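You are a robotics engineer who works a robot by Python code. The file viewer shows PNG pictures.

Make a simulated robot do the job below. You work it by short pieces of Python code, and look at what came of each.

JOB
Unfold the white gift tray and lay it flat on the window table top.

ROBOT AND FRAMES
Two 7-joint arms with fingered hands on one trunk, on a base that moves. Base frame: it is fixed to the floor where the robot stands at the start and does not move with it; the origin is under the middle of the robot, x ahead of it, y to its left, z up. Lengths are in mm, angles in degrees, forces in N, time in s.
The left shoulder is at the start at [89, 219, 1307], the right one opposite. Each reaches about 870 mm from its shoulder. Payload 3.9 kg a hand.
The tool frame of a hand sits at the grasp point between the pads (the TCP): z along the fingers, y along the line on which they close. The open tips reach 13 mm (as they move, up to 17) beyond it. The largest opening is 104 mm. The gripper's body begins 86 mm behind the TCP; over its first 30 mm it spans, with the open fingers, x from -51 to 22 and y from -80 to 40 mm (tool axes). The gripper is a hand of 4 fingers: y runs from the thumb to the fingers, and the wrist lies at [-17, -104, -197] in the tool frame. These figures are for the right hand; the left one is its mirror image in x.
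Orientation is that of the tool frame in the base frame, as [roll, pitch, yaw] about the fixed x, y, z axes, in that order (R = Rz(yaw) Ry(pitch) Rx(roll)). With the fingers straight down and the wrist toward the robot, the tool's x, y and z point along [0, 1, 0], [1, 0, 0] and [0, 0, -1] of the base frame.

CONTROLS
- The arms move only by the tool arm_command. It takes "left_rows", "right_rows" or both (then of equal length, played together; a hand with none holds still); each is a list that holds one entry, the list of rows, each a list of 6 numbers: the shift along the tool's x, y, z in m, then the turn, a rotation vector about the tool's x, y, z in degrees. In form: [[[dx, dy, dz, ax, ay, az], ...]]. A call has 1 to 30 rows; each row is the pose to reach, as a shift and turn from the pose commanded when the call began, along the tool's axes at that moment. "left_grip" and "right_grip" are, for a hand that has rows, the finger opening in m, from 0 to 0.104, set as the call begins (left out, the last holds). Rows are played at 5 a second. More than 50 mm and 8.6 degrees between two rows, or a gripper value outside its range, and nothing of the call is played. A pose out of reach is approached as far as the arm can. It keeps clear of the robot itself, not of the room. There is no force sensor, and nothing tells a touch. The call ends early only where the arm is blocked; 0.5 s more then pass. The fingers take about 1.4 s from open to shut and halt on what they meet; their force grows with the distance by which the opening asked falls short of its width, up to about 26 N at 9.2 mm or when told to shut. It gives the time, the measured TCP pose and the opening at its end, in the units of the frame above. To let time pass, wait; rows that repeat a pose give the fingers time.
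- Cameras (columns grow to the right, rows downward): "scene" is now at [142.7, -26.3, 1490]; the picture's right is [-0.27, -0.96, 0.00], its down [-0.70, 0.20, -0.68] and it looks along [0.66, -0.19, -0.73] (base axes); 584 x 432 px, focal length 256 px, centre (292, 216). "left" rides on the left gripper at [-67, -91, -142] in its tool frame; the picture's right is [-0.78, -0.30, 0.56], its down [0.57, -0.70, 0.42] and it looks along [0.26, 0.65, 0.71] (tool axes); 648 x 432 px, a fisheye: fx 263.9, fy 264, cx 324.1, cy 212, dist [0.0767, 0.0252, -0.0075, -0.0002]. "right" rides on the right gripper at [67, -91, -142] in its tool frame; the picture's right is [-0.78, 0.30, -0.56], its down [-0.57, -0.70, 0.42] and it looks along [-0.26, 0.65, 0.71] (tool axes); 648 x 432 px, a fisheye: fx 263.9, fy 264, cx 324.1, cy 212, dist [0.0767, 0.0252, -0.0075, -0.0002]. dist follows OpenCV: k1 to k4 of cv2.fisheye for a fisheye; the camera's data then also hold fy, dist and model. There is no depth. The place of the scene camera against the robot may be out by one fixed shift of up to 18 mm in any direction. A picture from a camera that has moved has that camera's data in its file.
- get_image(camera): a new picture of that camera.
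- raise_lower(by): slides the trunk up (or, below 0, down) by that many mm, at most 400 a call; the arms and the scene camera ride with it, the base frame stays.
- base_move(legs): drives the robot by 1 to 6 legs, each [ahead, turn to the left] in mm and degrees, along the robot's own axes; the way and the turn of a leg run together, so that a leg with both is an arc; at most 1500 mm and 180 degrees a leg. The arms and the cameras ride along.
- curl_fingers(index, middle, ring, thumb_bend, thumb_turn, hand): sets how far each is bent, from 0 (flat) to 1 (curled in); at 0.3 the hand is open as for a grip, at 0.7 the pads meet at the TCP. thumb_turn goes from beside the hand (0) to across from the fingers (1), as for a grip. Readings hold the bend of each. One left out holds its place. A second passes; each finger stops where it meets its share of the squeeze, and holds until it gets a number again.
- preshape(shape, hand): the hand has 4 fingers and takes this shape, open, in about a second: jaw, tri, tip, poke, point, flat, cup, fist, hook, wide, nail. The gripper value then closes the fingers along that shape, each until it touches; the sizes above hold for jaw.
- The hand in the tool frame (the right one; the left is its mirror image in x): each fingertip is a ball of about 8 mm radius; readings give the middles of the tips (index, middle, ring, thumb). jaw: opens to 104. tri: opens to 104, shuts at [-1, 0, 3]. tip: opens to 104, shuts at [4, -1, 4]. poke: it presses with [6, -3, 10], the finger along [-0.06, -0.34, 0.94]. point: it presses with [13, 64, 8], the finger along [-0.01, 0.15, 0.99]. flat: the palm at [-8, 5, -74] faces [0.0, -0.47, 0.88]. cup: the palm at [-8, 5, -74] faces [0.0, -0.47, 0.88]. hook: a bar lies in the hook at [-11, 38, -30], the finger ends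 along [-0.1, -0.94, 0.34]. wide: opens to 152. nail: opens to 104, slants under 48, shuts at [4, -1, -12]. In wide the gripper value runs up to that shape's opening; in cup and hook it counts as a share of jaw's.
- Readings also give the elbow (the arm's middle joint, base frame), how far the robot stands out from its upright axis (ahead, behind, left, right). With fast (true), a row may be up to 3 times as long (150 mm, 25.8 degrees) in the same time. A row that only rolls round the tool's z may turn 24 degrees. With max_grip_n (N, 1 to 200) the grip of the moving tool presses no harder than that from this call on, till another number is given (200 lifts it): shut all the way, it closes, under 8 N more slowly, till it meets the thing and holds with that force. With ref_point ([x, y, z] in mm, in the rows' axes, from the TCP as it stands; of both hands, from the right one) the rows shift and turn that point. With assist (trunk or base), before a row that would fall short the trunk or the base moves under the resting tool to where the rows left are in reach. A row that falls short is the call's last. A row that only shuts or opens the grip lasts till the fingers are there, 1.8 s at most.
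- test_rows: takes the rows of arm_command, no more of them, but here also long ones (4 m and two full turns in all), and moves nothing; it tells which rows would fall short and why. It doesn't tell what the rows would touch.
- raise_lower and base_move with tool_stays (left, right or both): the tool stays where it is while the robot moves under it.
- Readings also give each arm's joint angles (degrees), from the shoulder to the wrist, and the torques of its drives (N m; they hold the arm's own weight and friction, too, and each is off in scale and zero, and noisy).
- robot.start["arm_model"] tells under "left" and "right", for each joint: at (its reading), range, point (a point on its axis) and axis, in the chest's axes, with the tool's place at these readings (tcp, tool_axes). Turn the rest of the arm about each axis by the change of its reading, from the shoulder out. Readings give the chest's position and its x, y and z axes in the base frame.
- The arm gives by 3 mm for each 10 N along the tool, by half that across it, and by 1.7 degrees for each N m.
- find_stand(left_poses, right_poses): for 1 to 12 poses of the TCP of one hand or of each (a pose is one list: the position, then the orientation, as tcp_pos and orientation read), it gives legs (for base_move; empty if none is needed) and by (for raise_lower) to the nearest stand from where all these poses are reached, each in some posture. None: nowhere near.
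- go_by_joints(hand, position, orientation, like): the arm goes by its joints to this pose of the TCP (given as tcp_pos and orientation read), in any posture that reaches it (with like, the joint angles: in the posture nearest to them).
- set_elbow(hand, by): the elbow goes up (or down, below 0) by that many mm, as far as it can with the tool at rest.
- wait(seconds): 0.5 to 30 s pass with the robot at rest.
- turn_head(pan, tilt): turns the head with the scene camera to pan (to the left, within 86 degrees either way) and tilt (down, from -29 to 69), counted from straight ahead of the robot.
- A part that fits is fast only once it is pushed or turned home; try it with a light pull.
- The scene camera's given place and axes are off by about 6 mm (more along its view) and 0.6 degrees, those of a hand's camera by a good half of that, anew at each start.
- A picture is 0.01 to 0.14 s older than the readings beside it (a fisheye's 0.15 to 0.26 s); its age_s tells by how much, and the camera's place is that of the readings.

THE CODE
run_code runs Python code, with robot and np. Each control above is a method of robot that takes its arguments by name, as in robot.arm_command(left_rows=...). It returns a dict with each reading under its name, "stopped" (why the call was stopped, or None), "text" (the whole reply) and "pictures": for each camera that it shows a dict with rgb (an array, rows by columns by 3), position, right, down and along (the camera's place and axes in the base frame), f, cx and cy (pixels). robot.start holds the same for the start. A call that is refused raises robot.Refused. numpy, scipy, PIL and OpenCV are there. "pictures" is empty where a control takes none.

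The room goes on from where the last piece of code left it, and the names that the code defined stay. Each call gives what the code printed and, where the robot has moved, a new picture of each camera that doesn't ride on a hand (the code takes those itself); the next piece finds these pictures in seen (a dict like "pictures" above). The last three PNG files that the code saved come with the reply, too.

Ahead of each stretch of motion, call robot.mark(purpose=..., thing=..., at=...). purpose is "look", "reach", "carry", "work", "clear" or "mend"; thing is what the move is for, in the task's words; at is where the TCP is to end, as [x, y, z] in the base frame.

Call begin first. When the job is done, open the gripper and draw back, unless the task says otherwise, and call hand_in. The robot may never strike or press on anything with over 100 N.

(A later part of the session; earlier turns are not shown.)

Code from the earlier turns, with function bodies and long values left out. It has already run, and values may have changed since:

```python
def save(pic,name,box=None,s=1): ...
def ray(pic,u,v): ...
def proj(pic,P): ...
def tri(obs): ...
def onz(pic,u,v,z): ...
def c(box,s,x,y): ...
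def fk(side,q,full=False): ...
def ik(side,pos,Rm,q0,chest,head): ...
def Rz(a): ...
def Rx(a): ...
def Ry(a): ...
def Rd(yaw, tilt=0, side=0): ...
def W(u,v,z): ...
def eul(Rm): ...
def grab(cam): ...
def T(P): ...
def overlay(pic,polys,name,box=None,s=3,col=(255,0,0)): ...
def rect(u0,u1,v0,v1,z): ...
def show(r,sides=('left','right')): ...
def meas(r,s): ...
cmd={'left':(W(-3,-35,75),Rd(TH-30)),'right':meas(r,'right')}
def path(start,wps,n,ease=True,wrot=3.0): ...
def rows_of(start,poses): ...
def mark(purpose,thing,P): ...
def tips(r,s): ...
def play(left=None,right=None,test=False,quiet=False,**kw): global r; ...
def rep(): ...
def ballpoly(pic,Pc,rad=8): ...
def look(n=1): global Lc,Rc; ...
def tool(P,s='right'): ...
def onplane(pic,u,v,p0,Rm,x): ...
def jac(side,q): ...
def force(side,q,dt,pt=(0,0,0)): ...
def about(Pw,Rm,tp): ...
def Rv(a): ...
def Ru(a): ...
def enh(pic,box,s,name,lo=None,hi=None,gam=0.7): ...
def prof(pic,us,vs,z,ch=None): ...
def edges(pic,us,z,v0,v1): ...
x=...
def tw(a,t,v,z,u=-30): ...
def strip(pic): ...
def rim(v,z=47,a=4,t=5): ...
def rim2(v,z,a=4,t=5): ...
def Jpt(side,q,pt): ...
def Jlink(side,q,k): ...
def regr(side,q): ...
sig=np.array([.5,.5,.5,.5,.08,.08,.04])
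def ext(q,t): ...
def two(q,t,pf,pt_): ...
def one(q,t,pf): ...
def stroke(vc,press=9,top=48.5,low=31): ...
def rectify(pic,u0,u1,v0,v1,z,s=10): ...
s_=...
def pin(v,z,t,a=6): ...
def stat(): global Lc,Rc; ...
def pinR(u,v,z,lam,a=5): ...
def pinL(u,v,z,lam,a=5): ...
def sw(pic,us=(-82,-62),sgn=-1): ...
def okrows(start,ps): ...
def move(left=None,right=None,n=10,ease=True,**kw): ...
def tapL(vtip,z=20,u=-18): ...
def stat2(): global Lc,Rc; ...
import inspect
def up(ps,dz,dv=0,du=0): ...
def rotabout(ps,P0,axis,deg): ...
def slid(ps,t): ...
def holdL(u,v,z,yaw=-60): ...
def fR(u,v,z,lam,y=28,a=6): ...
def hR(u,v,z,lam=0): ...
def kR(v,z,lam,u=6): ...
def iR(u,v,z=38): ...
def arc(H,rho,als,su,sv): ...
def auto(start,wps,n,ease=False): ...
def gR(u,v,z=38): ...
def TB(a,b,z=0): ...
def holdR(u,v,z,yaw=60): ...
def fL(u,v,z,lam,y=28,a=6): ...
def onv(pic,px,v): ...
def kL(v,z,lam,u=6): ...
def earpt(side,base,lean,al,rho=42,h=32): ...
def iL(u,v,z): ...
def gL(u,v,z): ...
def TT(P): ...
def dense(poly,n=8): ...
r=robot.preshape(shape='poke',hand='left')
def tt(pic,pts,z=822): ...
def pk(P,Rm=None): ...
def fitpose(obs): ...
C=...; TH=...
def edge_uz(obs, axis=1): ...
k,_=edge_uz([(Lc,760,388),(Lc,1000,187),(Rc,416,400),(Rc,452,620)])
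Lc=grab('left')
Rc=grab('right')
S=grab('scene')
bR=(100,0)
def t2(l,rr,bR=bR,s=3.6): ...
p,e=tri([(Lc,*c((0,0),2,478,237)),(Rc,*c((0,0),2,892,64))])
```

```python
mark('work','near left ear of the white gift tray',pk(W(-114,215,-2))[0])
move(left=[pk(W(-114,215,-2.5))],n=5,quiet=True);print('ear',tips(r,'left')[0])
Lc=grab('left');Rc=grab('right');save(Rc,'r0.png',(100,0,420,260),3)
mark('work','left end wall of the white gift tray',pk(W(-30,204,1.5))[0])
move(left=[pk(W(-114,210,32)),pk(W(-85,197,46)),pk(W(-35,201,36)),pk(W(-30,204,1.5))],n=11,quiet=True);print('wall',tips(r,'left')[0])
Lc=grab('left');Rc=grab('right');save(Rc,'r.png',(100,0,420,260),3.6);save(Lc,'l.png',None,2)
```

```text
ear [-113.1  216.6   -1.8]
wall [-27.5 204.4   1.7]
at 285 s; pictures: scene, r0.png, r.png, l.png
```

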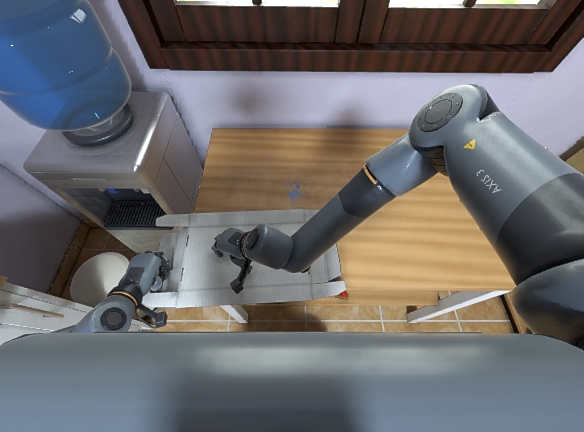

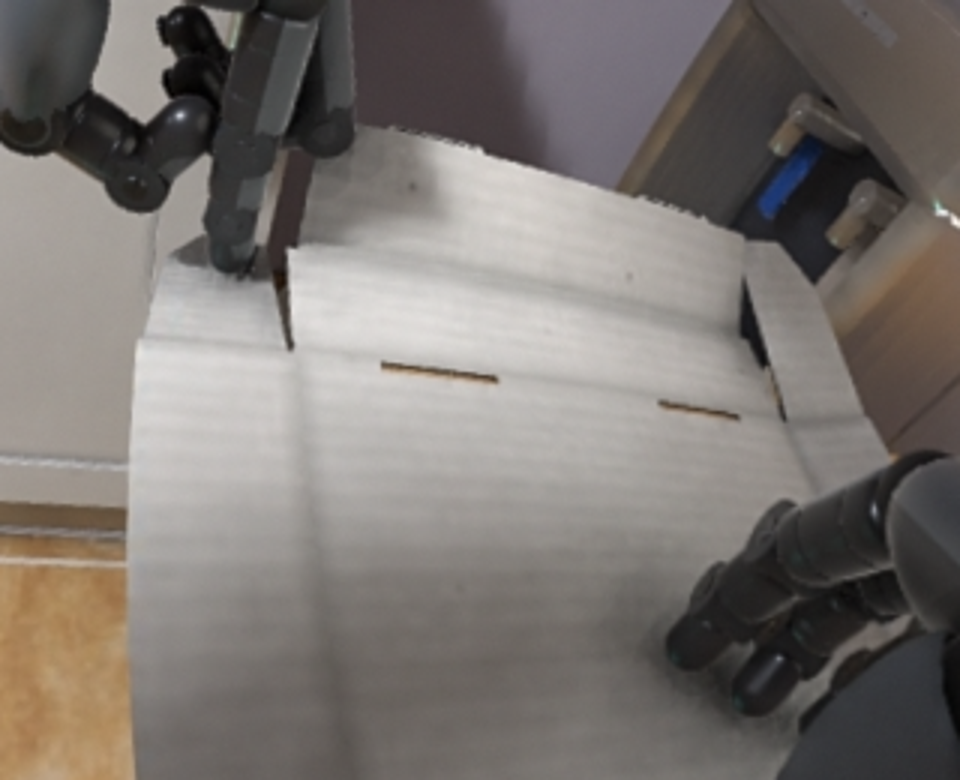

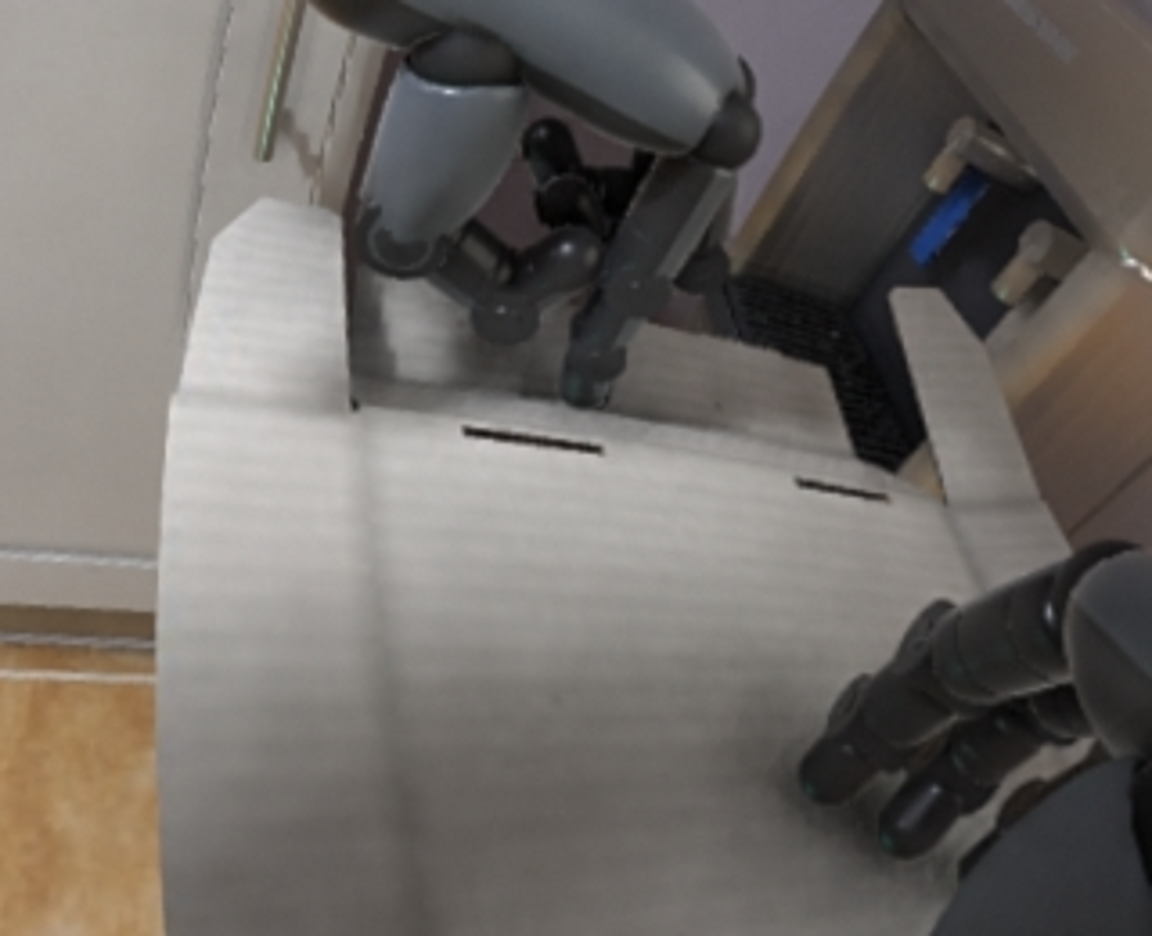

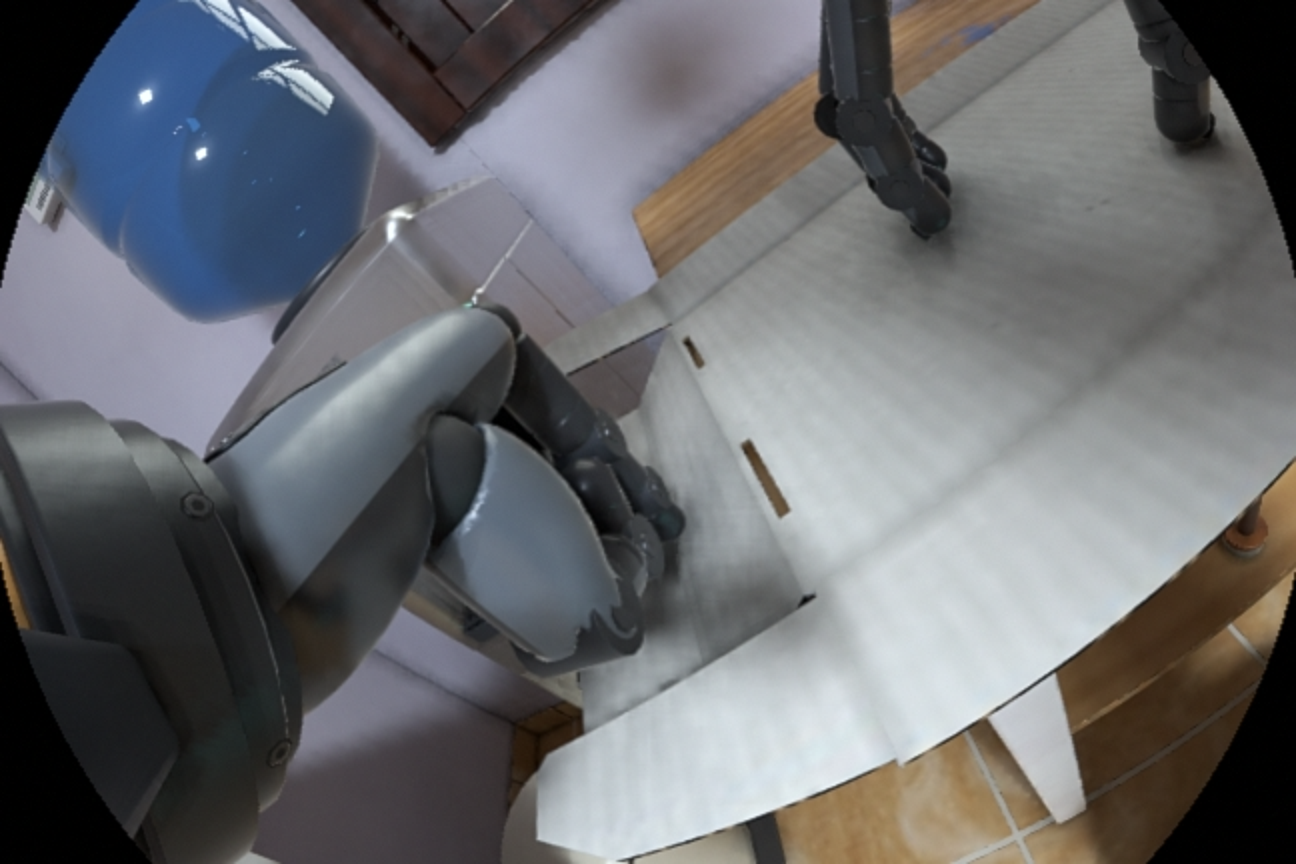

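```python
for nm,l,rr in [('near wall corner',(900,764),(171,396)),('floor corner near',(815,597),(355,408)),('ear chamfer',(618,861),(212,238)),('ear tip out',(537,838),(266,198)),('slot',(786,516),(463,431)),('floor corner far',(670,327),(945,502))]:
    print(nm,*t2(l,rr))
mark('reach','far left ear of the white gift tray',pk(W(113,211,50))[0])
move(left=[pk(W(-22,200,32)),pk(W(50,200,52)),pk(W(112,211,50))],n=8,quiet=True);print(tips(r,'left')[0])
Lc=grab('left');Rc=grab('right');save(Rc,'r.png',(100,0,420,260),3.6);save(Lc,'l.png',None,2)
```

```text
near wall corner [-134.3  170.4   10.8] 1.2
floor corner near [-93.3 171.3  10.9] 1.7
ear chamfer [-128.9  233.5    9.8] 1.4
ear tip out [-115.1  262.8    6.3] 1.4
slot [-66.8 168.4  10.5] 1.3
floor corner far [ 97.5 173.    9.6] 1.0
[111.8 210.6  49.4]
at 287 s; pictures: scene, r.png, l.png
```

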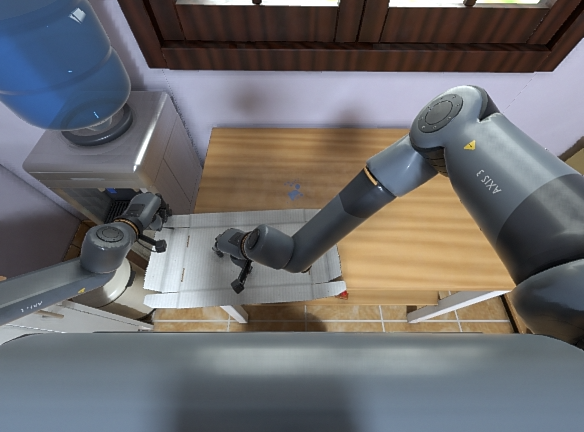

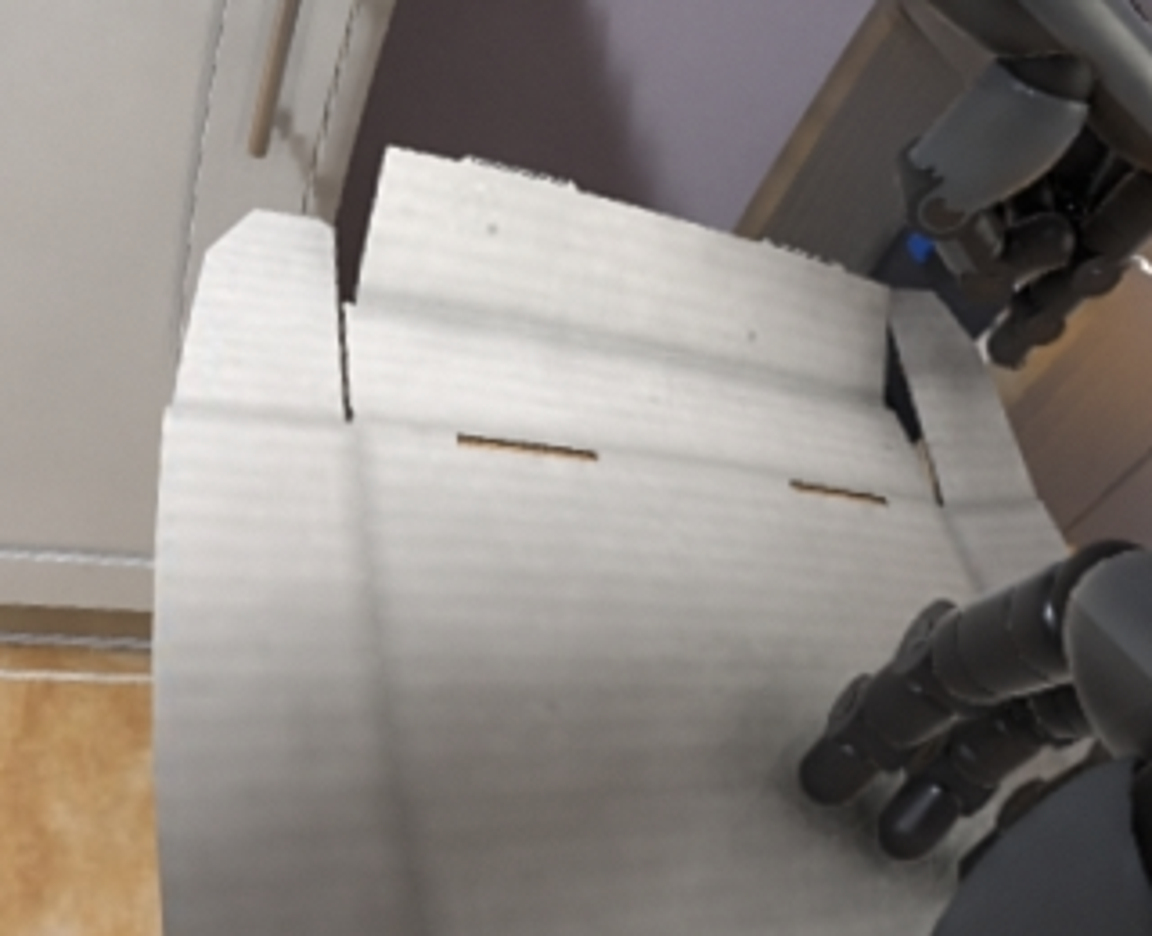

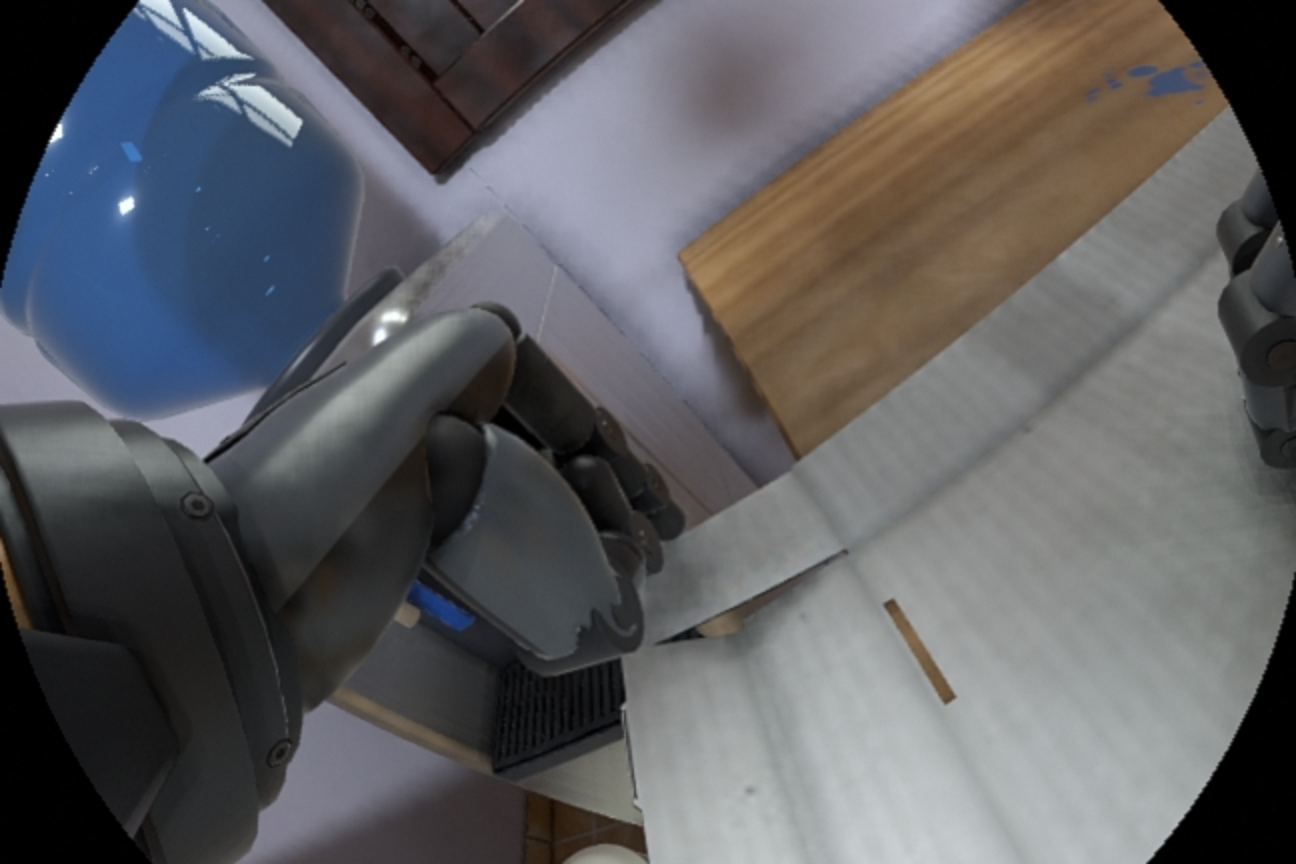

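```python
for nm,l,rr in [('floor corner far',(847,551),(942,504)),('c1 far',(745,631),(886,407)),('flap far',(621,655),(889,286)),('far wall corner',(795,463),(1038,498)),('slot',(888,600),(886,500)),('slot',(950,701),(791,483))]:
    print(nm,*t2(l,rr))
# far ear tip from the right camera with known length
o,d=ray(Rc,*c(bR,3.6,933,291));o=T(o);d=Rz(-TH)@d
for v in (250,254,257): print(o+d*(v-o[1])/d[1])
o,d=ray(Rc,*c(bR,3.6,250,210));o=T(o);d=Rz(-TH)@d;print('near tip',o+d*(257-o[1])/d[1])
print('table edge',T(onz(Lc,*c((0,0),2,797,458),820)),T(onz(Lc,*c((0,0),2,740,358),820)))
```

```text
floor corner far [ 92.3 168.9   9.1] 1.0
c1 far [ 87.1 213.4   9.6] 1.3
flap far [ 83.8 247.5  36.9] 1.6
far wall corner [128.5 167.1  22.9] 0.2
slot [ 66.9 166.2   8.7] 0.7
slot [ 29.6 166.1   9.1] 1.0
[106.1 250.   40.1]
[109.7 254.   38.1]
[112.5 257.   36.6]
near tip [-118.4  257.     3.3]
table edge [148.3 166.1   8. ] [252.3 160.2   8. ]
at 287 s; pictures: none, as the robot has not moved
```

```python
mark('work','far left ear of the white gift tray',pk(W(114,212,9.5))[0])
move(left=[pk(W(114,212,9.5))],n=4,quiet=True);print('ear',tips(r,'left')[0])
Rc=grab('right');save(Rc,'r0.png',(100,0,420,260),3)
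mark('carry','white gift tray',up(cmd['right'],0,-35,12)[0])
Hr=cmd['right']
move(left=[pk(W(108,208,45)),pk(W(70,205,62))],right=[up(Hr,7)],n=5,quiet=True,right_grip=0.104)
Hs=up(Hr,-0.5,0,8)
Rr=[up(Hs,3),Hs]+path(Hs,[up(Hs,0,-37,8)],6,True)
Lr=path(cmd['left'],[pk(W(0,208,62))],8,True)
play(left=Lr,right=Rr)
Lc=grab('left');Rc=grab('right');save(Rc,'r.png',(100,0,420,260),3.6);save(Lc,'l.png',None,2)
```

```text
ear [117.8 213.    9.4]
left cmd [  2.4 215.   65. ] err [-2.2  0.7  0.1] rot [-0.2  0.1 -0.1] w 0.0 [0.71, 0.93, 0.95, 1.0, 1.0] 
   q [-25.8, 89.5, -40.8, 118.8, -60.6, -37.3, 137.3] tq [3.18, 8.14, 4.41, 3.49, -0.18, -0.54, -0.21] 
   tips [[0.5, 208.2, 62.5], [-18.0, 228.2, 105.9], [-22.6, 246.4, 113.5], [-16.8, 209.6, 101.6]]
right cmd [ -9.3 -11.3  16.5] err [0.8 5.5 4.8] rot [ 0.5 -0.6  0.3] w 102.1 [0.31, 0.29, 0.3, 0.29, 0.98] 
   q [79.9, 24.8, -125.8, 103.8, -4.5, -33.0, 113.3] tq [7.66, 3.44, 2.82, 1.17, 0.43, -0.08, -0.06] 
   tips [[20.2, 46.3, 20.3], [39.6, 35.5, 19.0], [57.1, 18.2, 20.2], [-48.0, -51.9, 18.4]]
at 291 s; pictures: scene, r0.png, r.png, l.png
```

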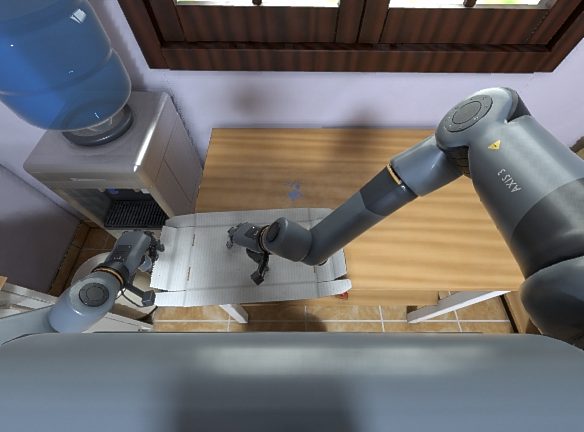

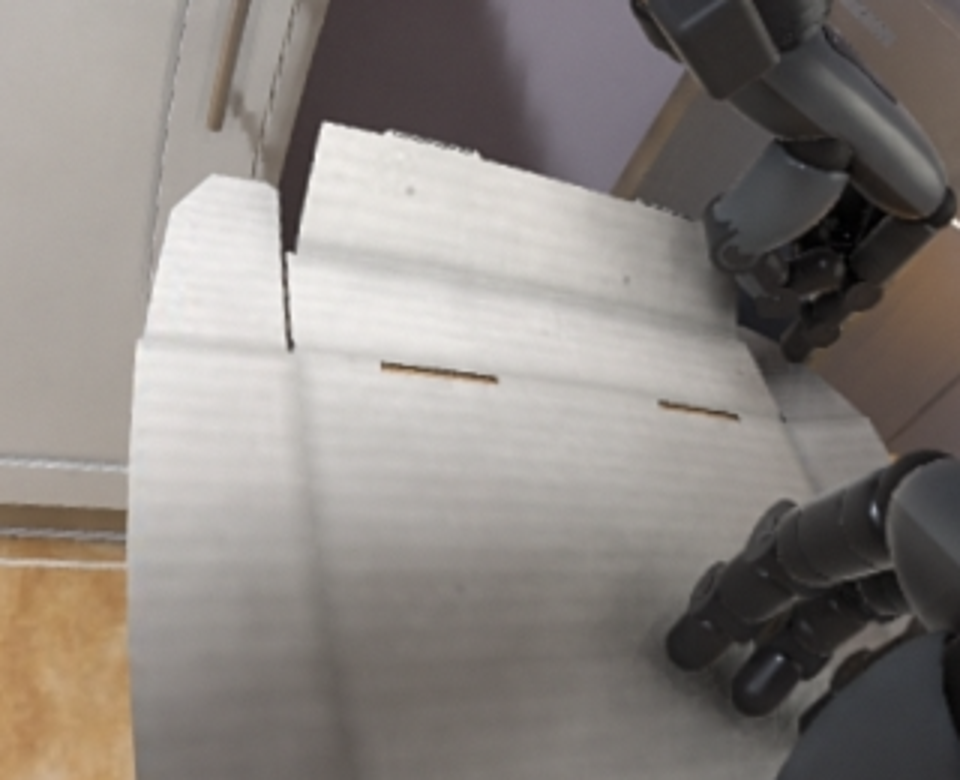

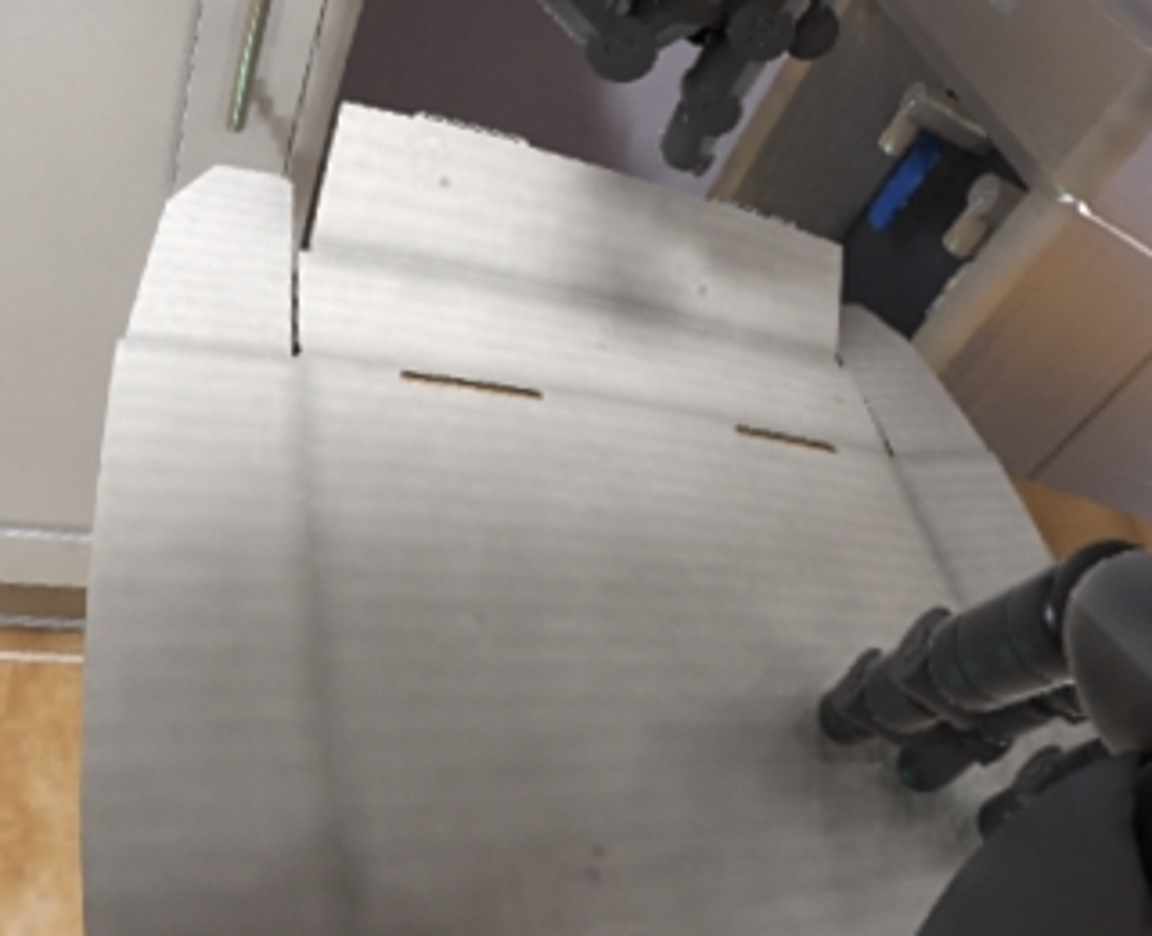

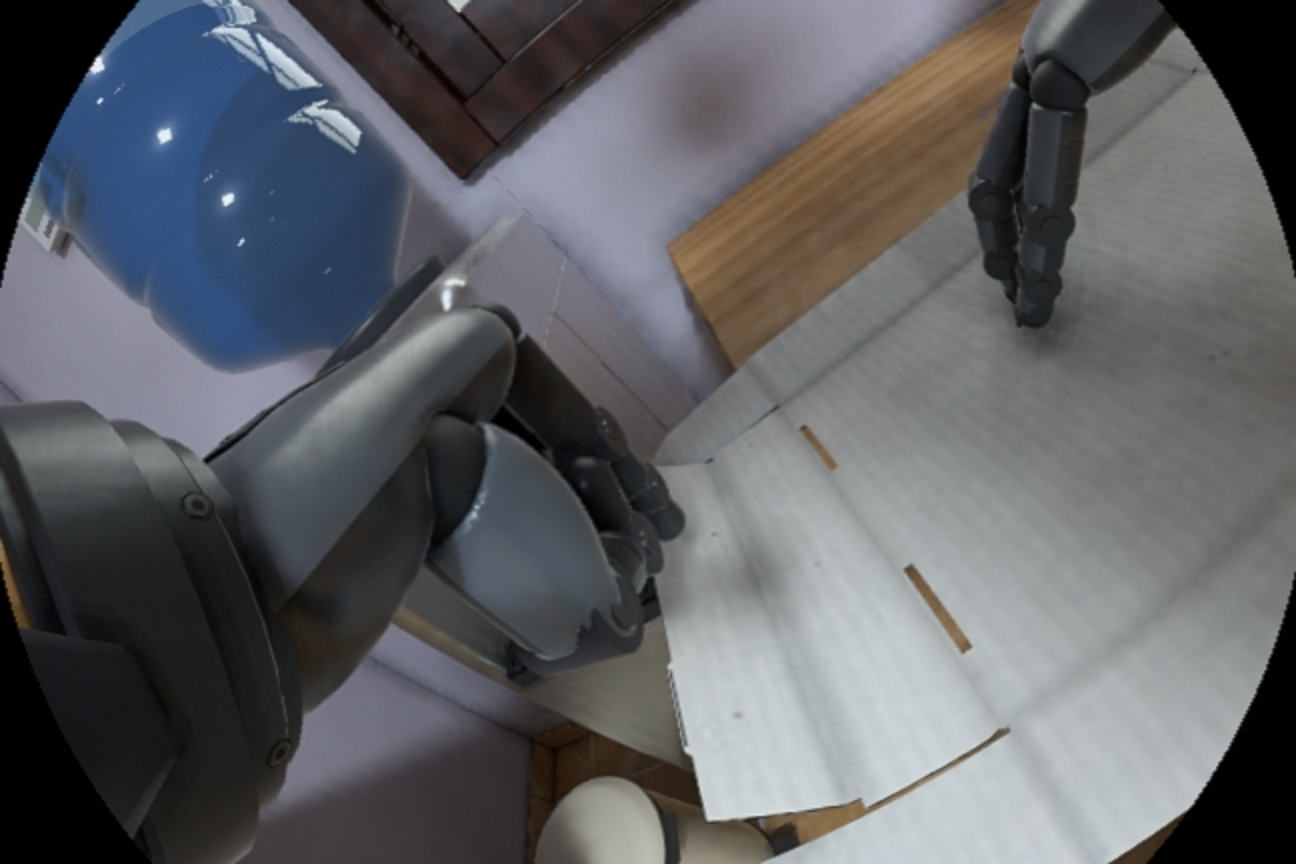

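```python
def r2(x,y,b=bR,s=3.6): return (2*(b[0]+x/s),2*(b[1]+y/s))
C0,TH0=C.copy(),TH
C,TH=fitpose([(Rc,*r2(401,373),-67,166),(Rc,*r2(542,395),-30.7,166),(Rc,*r2(736,428),30.7,166),(Rc,*r2(835,449),67,166),(Lc,967,651,-67,166),(Lc,908,566,-30.7,166),(Lc,834,469,30.7,166),(Lc,803,426,67,166)])
print('L only');fitpose([(Lc,967,651,-67,166),(Lc,908,566,-30.7,166),(Lc,834,469,30.7,166),(Lc,803,426,67,166),(Lc,1194,71,92,-170)])
print('edge L',[T(onz(Lc,*c((0,0),2,x,y),820)) for x,y in [(735,368),(700,305),(668,248)]],'R',[T(onz(Rc,*c(bR,3.6,x,y),820)) for x,y in [(1030,478),(1150,520)]])
print('in table frame',[TT(onz(Lc,*c((0,0),2,x,y),820)) for x,y in [(735,368),(700,305),(668,248)]],[TT(onz(Rc,*c(bR,3.6,x,y),820)) for x,y in [(1030,478),(1150,520)]])
for nm,l,rr in [('c1 near',(866,808),(298,253)),('flap near',(707,820),(342,102)),('far ear tip',(666,438),(862,306)),('far wall corner',(751,358),(993,455)),('floor corner',(778,407),(891,455))]: print(nm,*t2(l,rr))
print(TT(W(-87,214,0)),TT(W(87,214,0)))
```

```text
centre [  88.3 -186. ] yaw 3.36 res 3.4
L only
centre [  85.8 -185.6] yaw 3.45 res 0.7
edge L [array([154.8, 176.5,   8. ]), array([280.8, 168.9,   8. ]), array([505.7, 154.6,   8. ])] R [array([173.8, 177.4,   8. ]), array([254.3, 171.4,   8. ])]
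in table frame [array([232.5,  -0.8,   8. ]), array([358.6,  -1. ,   8. ]), array([584. ,  -2.1,   8. ])] [array([251.4,   1.3,   8. ]), array([332.1,  -0.1,   8. ])]
c1 near [-91.5 213.5   6.8] 1.8
flap near [-85.6 247.1  36.1] 1.8
far ear tip [ 95.7 225.9  29.8] 1.9
far wall corner [130.6 165.3  21.5] 1.5
floor corner [ 95.8 170.1   7.1] 1.6
[-11.1  22.5   0. ] [162.6  32.7   0. ]
at 291 s; pictures: none, as the robot has not moved
```

```python
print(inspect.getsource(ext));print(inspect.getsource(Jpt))
x,s_=one(np.array(r['right_joint angles']),np.array(r['right_joint torques']),np.array([0,0,0.]));print(x,s_)
S=grab('scene');save(S,'s.png',(130,195,370,320),5)
save(Lc,'l.png',(300,130,620,432),3.5)
```

```text
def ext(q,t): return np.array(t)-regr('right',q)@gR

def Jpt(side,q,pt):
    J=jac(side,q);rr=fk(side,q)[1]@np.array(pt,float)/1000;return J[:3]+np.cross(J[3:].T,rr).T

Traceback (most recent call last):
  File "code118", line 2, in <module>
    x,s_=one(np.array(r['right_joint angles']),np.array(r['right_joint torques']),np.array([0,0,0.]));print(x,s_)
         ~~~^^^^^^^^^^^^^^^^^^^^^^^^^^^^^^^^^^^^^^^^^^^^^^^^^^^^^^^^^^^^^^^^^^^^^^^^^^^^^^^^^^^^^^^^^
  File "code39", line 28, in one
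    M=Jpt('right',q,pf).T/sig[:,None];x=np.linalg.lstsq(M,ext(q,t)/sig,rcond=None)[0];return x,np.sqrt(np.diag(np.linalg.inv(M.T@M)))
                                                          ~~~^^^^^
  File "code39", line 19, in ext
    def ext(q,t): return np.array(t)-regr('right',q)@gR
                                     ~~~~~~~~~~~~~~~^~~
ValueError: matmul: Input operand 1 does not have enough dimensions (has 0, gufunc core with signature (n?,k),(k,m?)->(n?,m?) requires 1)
at 291 s; pictures: none, as the robot has not moved
```

```python
q=np.array(r['right_joint angles']);dt=np.array(r['right_joint torques'])-np.array([6.71,0.81,2.99,2.39,0.23,0.31,-0.03])
M=Jpt('right',q,np.zeros(3)).T/sig[:,None];print(np.linalg.lstsq(M,dt/sig,rcond=None)[0],np.sqrt(np.diag(np.linalg.inv(M.T@M))))
S=grab('scene');save(S,'s.png',(130,195,370,320),5)
save(Lc,'l.png',(300,130,620,432),3.5)
```

```text
[ 1.2 -3.2  2.2] [0.6 1.5 1.7]
at 291 s; pictures: s.png, l.png
```

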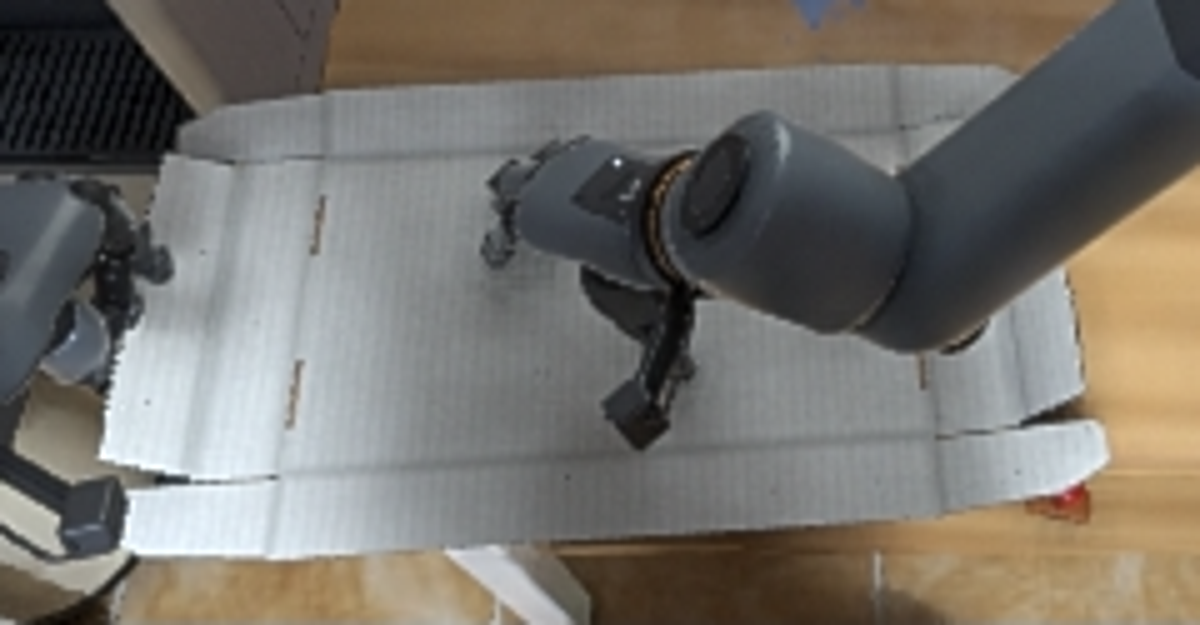

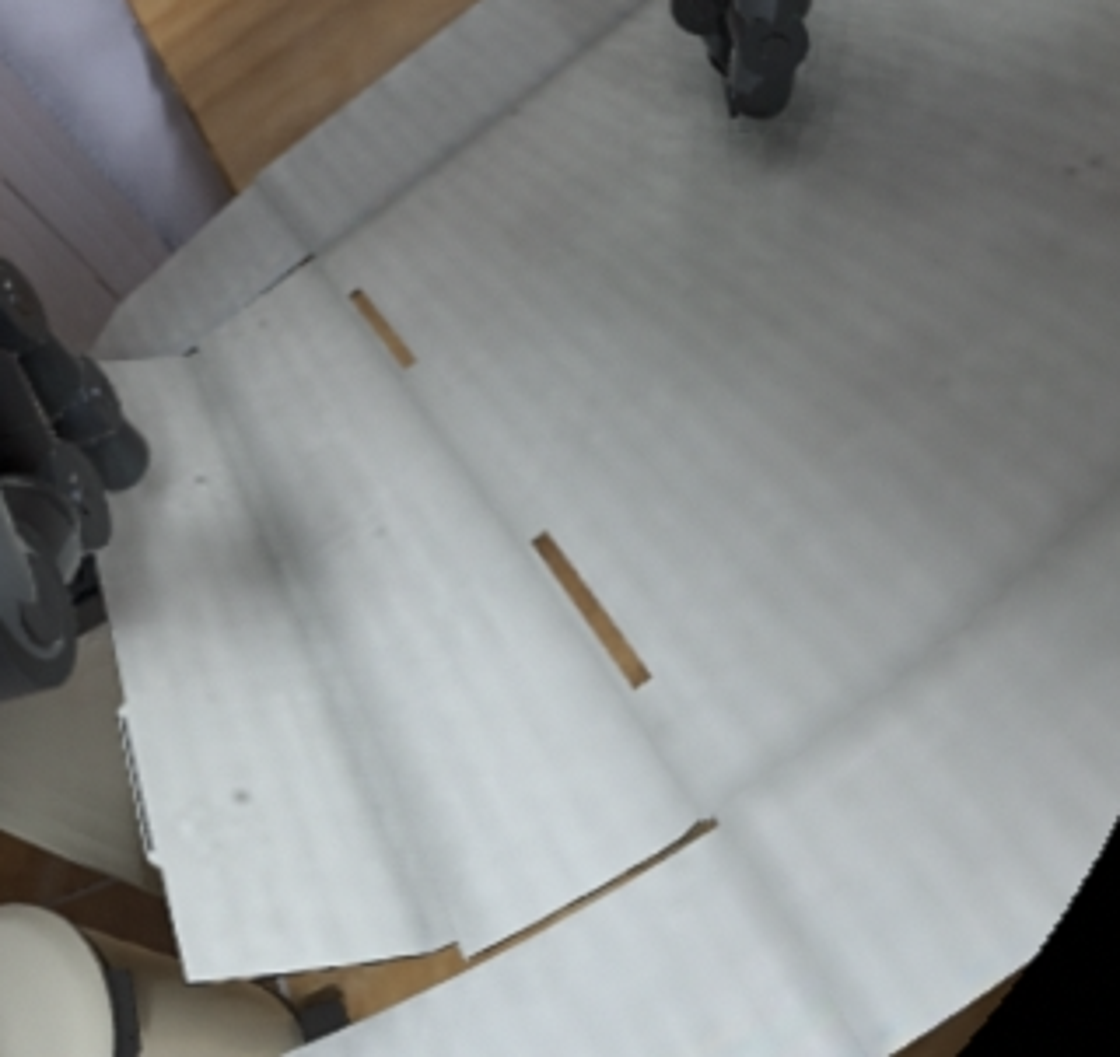

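```python
mark('reach','floor of the white gift tray',cmd['right'][0])
r=robot.preshape(shape='wide',hand='right');rep();print(r['right_fingertips'])
Lc=grab('left');Rc=grab('right');save(Lc,'l.png',None,2)
```

```text
left cmd [  1.  228.6  65. ] err [-2.1 -0.7  0.4] rot [-0.2  0.1 -0.1] w 0.0 [0.71, 0.93, 0.95, 1.0, 1.0] 
   q [-25.8, 89.6, -40.8, 118.9, -60.5, -37.3, 137.2] tq [2.45, 9.11, 4.8, 3.87, -0.35, -0.71, -0.15] 
   tips [[-0.8, 220.5, 62.8], [-19.3, 240.5, 106.2], [-23.8, 258.7, 113.8], [-18.1, 222.0, 101.9]]
right cmd [-11.7   2.5  16.5] err [0.9 1.6 0.5] rot [-0.1  0.1 -0.1] w 151.8 [0.14, 0.17, 0.14, 0.0, 0.96] 
   q [80.1, 24.5, -126.2, 103.5, -3.5, -32.7, 113.2] tq [9.88, 1.83, 7.62, 2.88, -0.44, -0.14, -0.02] 
   tips [[31.3, 74.7, 32.6], [51.8, 58.4, 30.6], [70.9, 41.3, 31.1], [-64.0, -60.6, 31.0]]
[[15.0, 81.3, -13.3], [-11.3, 82.2, -13.1], [-36.8, 81.7, -15.4], [-0.7, -83.5, -15.4]]
at 292 s; pictures: scene, l.png
```

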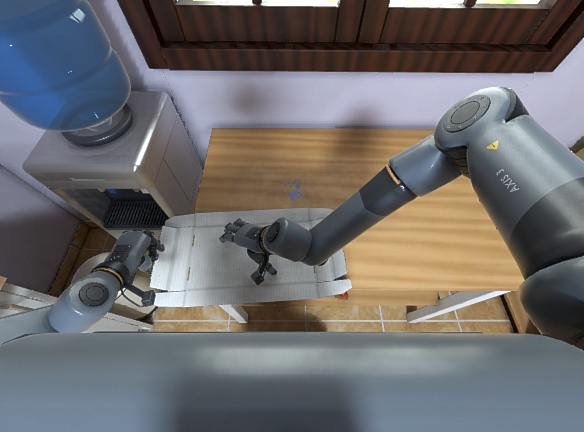

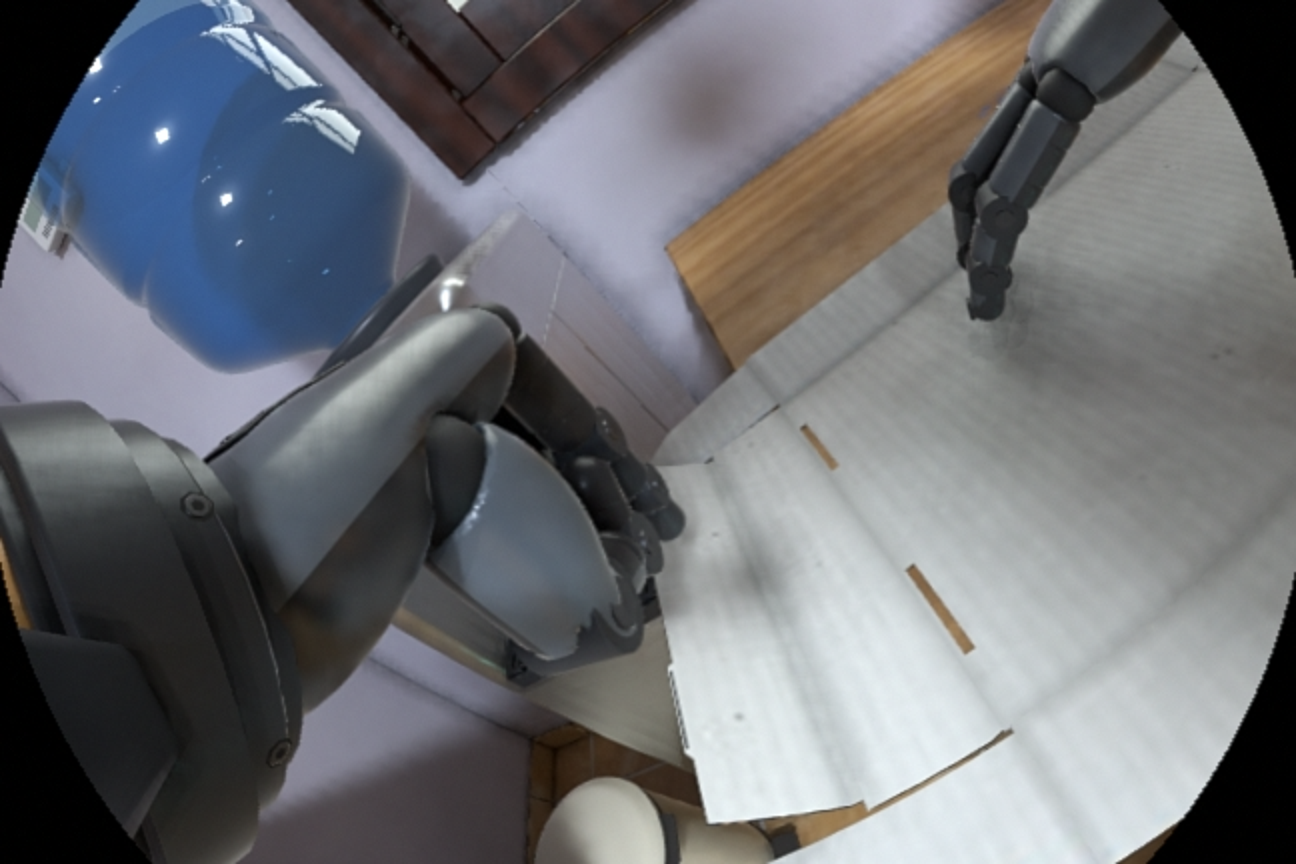

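```python
def sh(ps,da,db,dz=0): return (ps[0]+Rz(6.3)@np.array([da,db,dz]),ps[1])
Hs=sh(cmd['right'],6,0,-17.5)
Rr=[sh(Hs,-2,0,8),sh(Hs,0,0,2),Hs]+path(Hs,[sh(Hs,0,-21.5)],5,True)
Lr=path(cmd['left'],[pk(W(0,204,50))],8,True)
mark('carry','white gift tray',Rr[-1][0])
play(left=Lr,right=Rr)
Lc=grab('left');Rc=grab('right');save(Rc,'r.png',(100,0,420,260),3.6);save(Lc,'l.png',None,2)
```

```text
left cmd [  2.4 211.   53. ] err [-0.7 -0.1 -1.8] rot [-0.2  0.1 -0.1] w 0.0 [0.71, 0.93, 0.95, 1.0, 1.0] 
   q [-23.6, 84.9, -43.0, 118.7, -58.4, -38.0, 131.1] tq [2.82, 8.14, 4.41, 4.1, -0.41, -0.5, -0.13] 
   tips [[2.0, 203.5, 48.6], [-16.4, 223.5, 92.0], [-20.9, 241.7, 99.6], [-15.3, 204.9, 87.7]]
right cmd [ -7.  -19.4  -1. ] err [0.1 1.4 4.8] rot [-0.1 -0.1  0. ] w 151.9 [0.14, 0.15, 0.13, 0.0, 0.96] 
   q [78.2, 27.6, -126.9, 103.1, -7.4, -31.0, 113.6] tq [7.44, 3.36, 3.26, 1.75, -0.02, -0.16, -0.14] 
   tips [[36.7, 54.0, 21.8], [57.1, 37.9, 18.6], [75.1, 20.5, 19.8], [-60.5, -82.2, 16.9]]
at 294 s; pictures: scene, r.png, l.png
```

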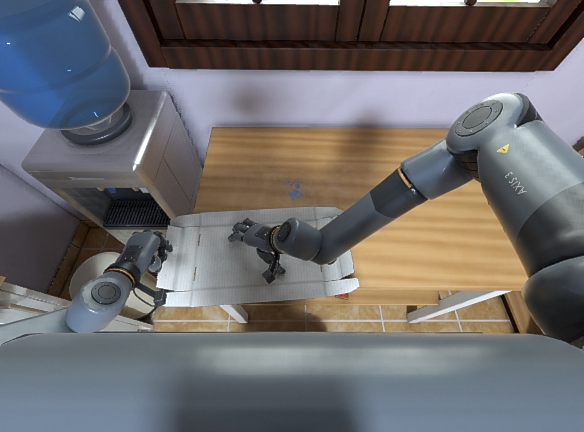

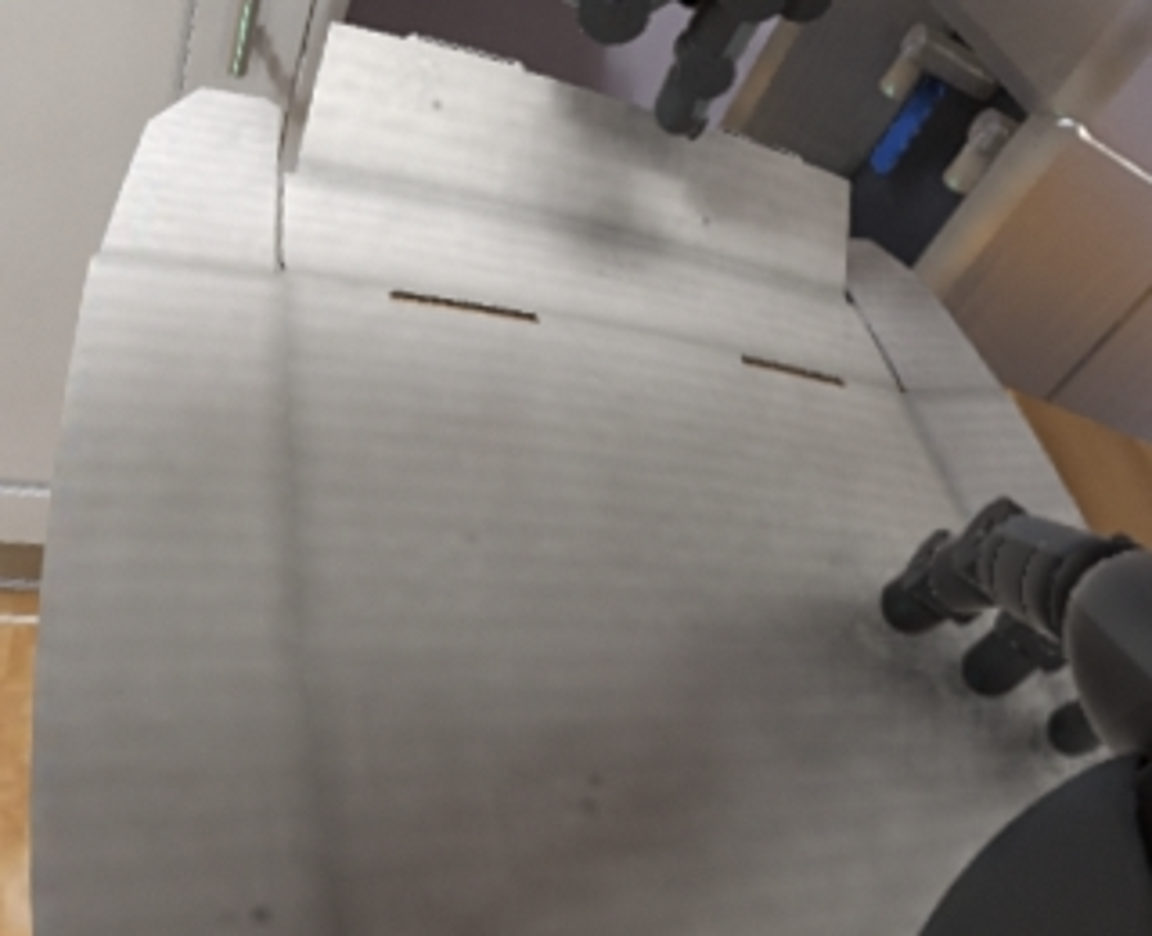

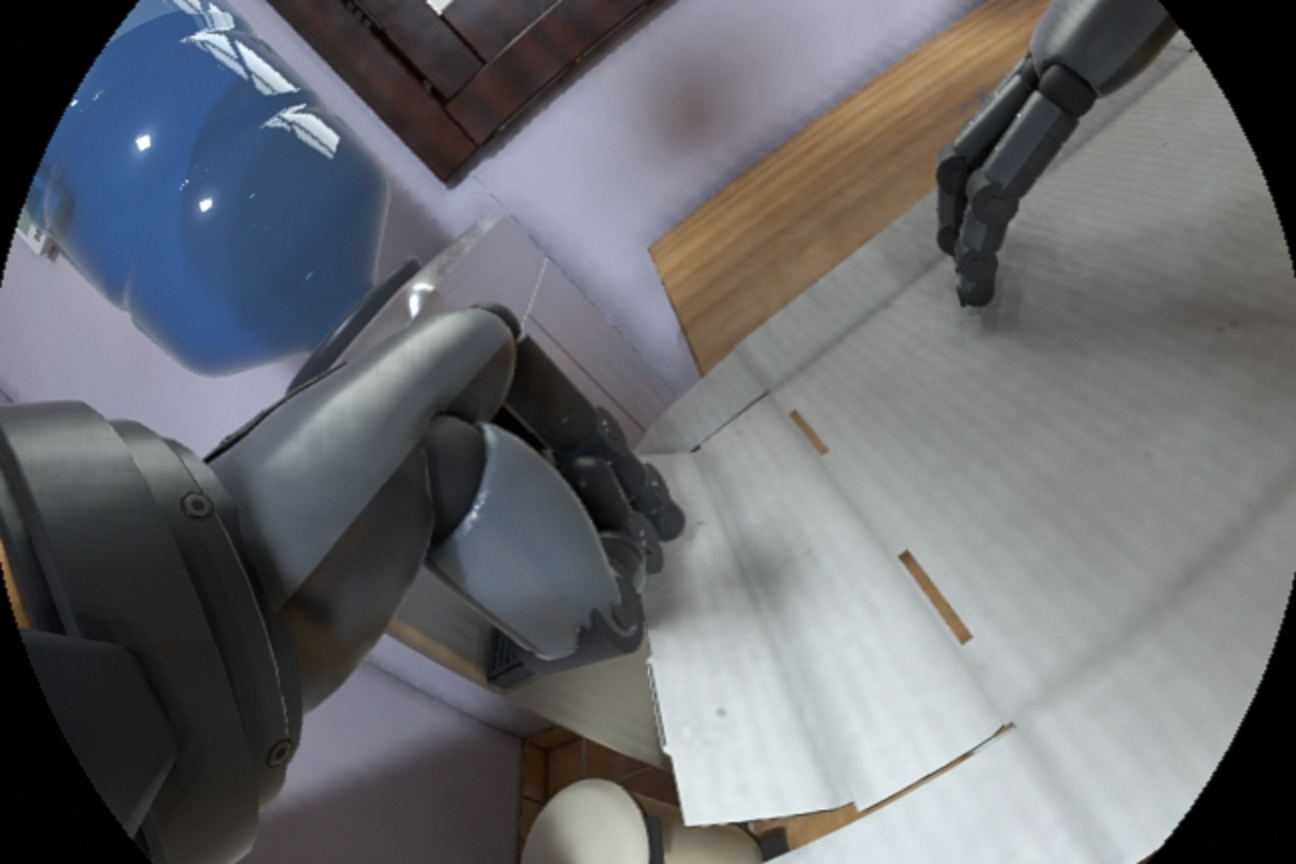

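```python
print('R only');fitpose([(Rc,*r2(390,293),-67,166),(Rc,*r2(537,318),-30.7,166),(Rc,*r2(742,357),30.7,166),(Rc,*r2(844,383),67,166)])
print('L only');C,TH=fitpose([(Lc,967,641,-67,166),(Lc,903,551,-30.7,166),(Lc,826,453,30.7,166),(Lc,793,411,67,166),(Lc,1192,49,92,-170)])
print('edge',[TT(onz(Lc,*c((0,0),2,x,y),820)) for x,y in [(702,376),(676,310),(650,248)]],[TT(onz(Rc,*c(bR,3.6,x,y),820)) for x,y in [(1013,391),(1150,440)]])
for nm,l,rr in [('c1 near',(858,811),(283,173)),('flap near',(686,825),(331,22)),('c1 far',(694,451),(848,298)),('floor corner n',(1012,726),(282,268))]: print(nm,*t2(l,rr))
print(TT(W(-77,214,0)),TT(W(87,214,0)))
```

```text
R only
centre [  89.7 -206.3] yaw 4.11 res 0.6
L only
centre [  87. -205.] yaw 3.89 res 2.7
edge [array([228.9,   0.3,   8. ]), array([353.3,  -0.7,   8. ]), array([595.2,  -1.5,   8. ])] [array([236.1,  -4.5,   8. ]), array([327.4,  -0.2,   8. ])]
c1 near [-90.2 214.3   6.5] 0.7
flap near [-84.1 248.4  34.7] 0.9
c1 far [ 95.5 218.9   6.9] 0.1
floor corner n [-90.7 170.2   7.5] 1.5
[-4.4  3.3  0. ] [159.3  14.4   0. ]
at 294 s; pictures: none, as the robot has not moved
```

```python
wps=[pk(W(0,v,z)) for v,z in [(229,42),(240,30),(248,17),(251,4)]]
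mark('work','inner wall of the left end',wps[-1][0])
move(left=wps,n=7,ease=False,quiet=True);print(tips(r,'left')[0])
Lc=grab('left');Rc=grab('right');save(Rc,'r.png',(100,0,420,260),3.6);save(Lc,'l.png',None,2)
```

```text
[  0.9 251.2   4.4]
at 296 s; pictures: scene, r.png, l.png
```

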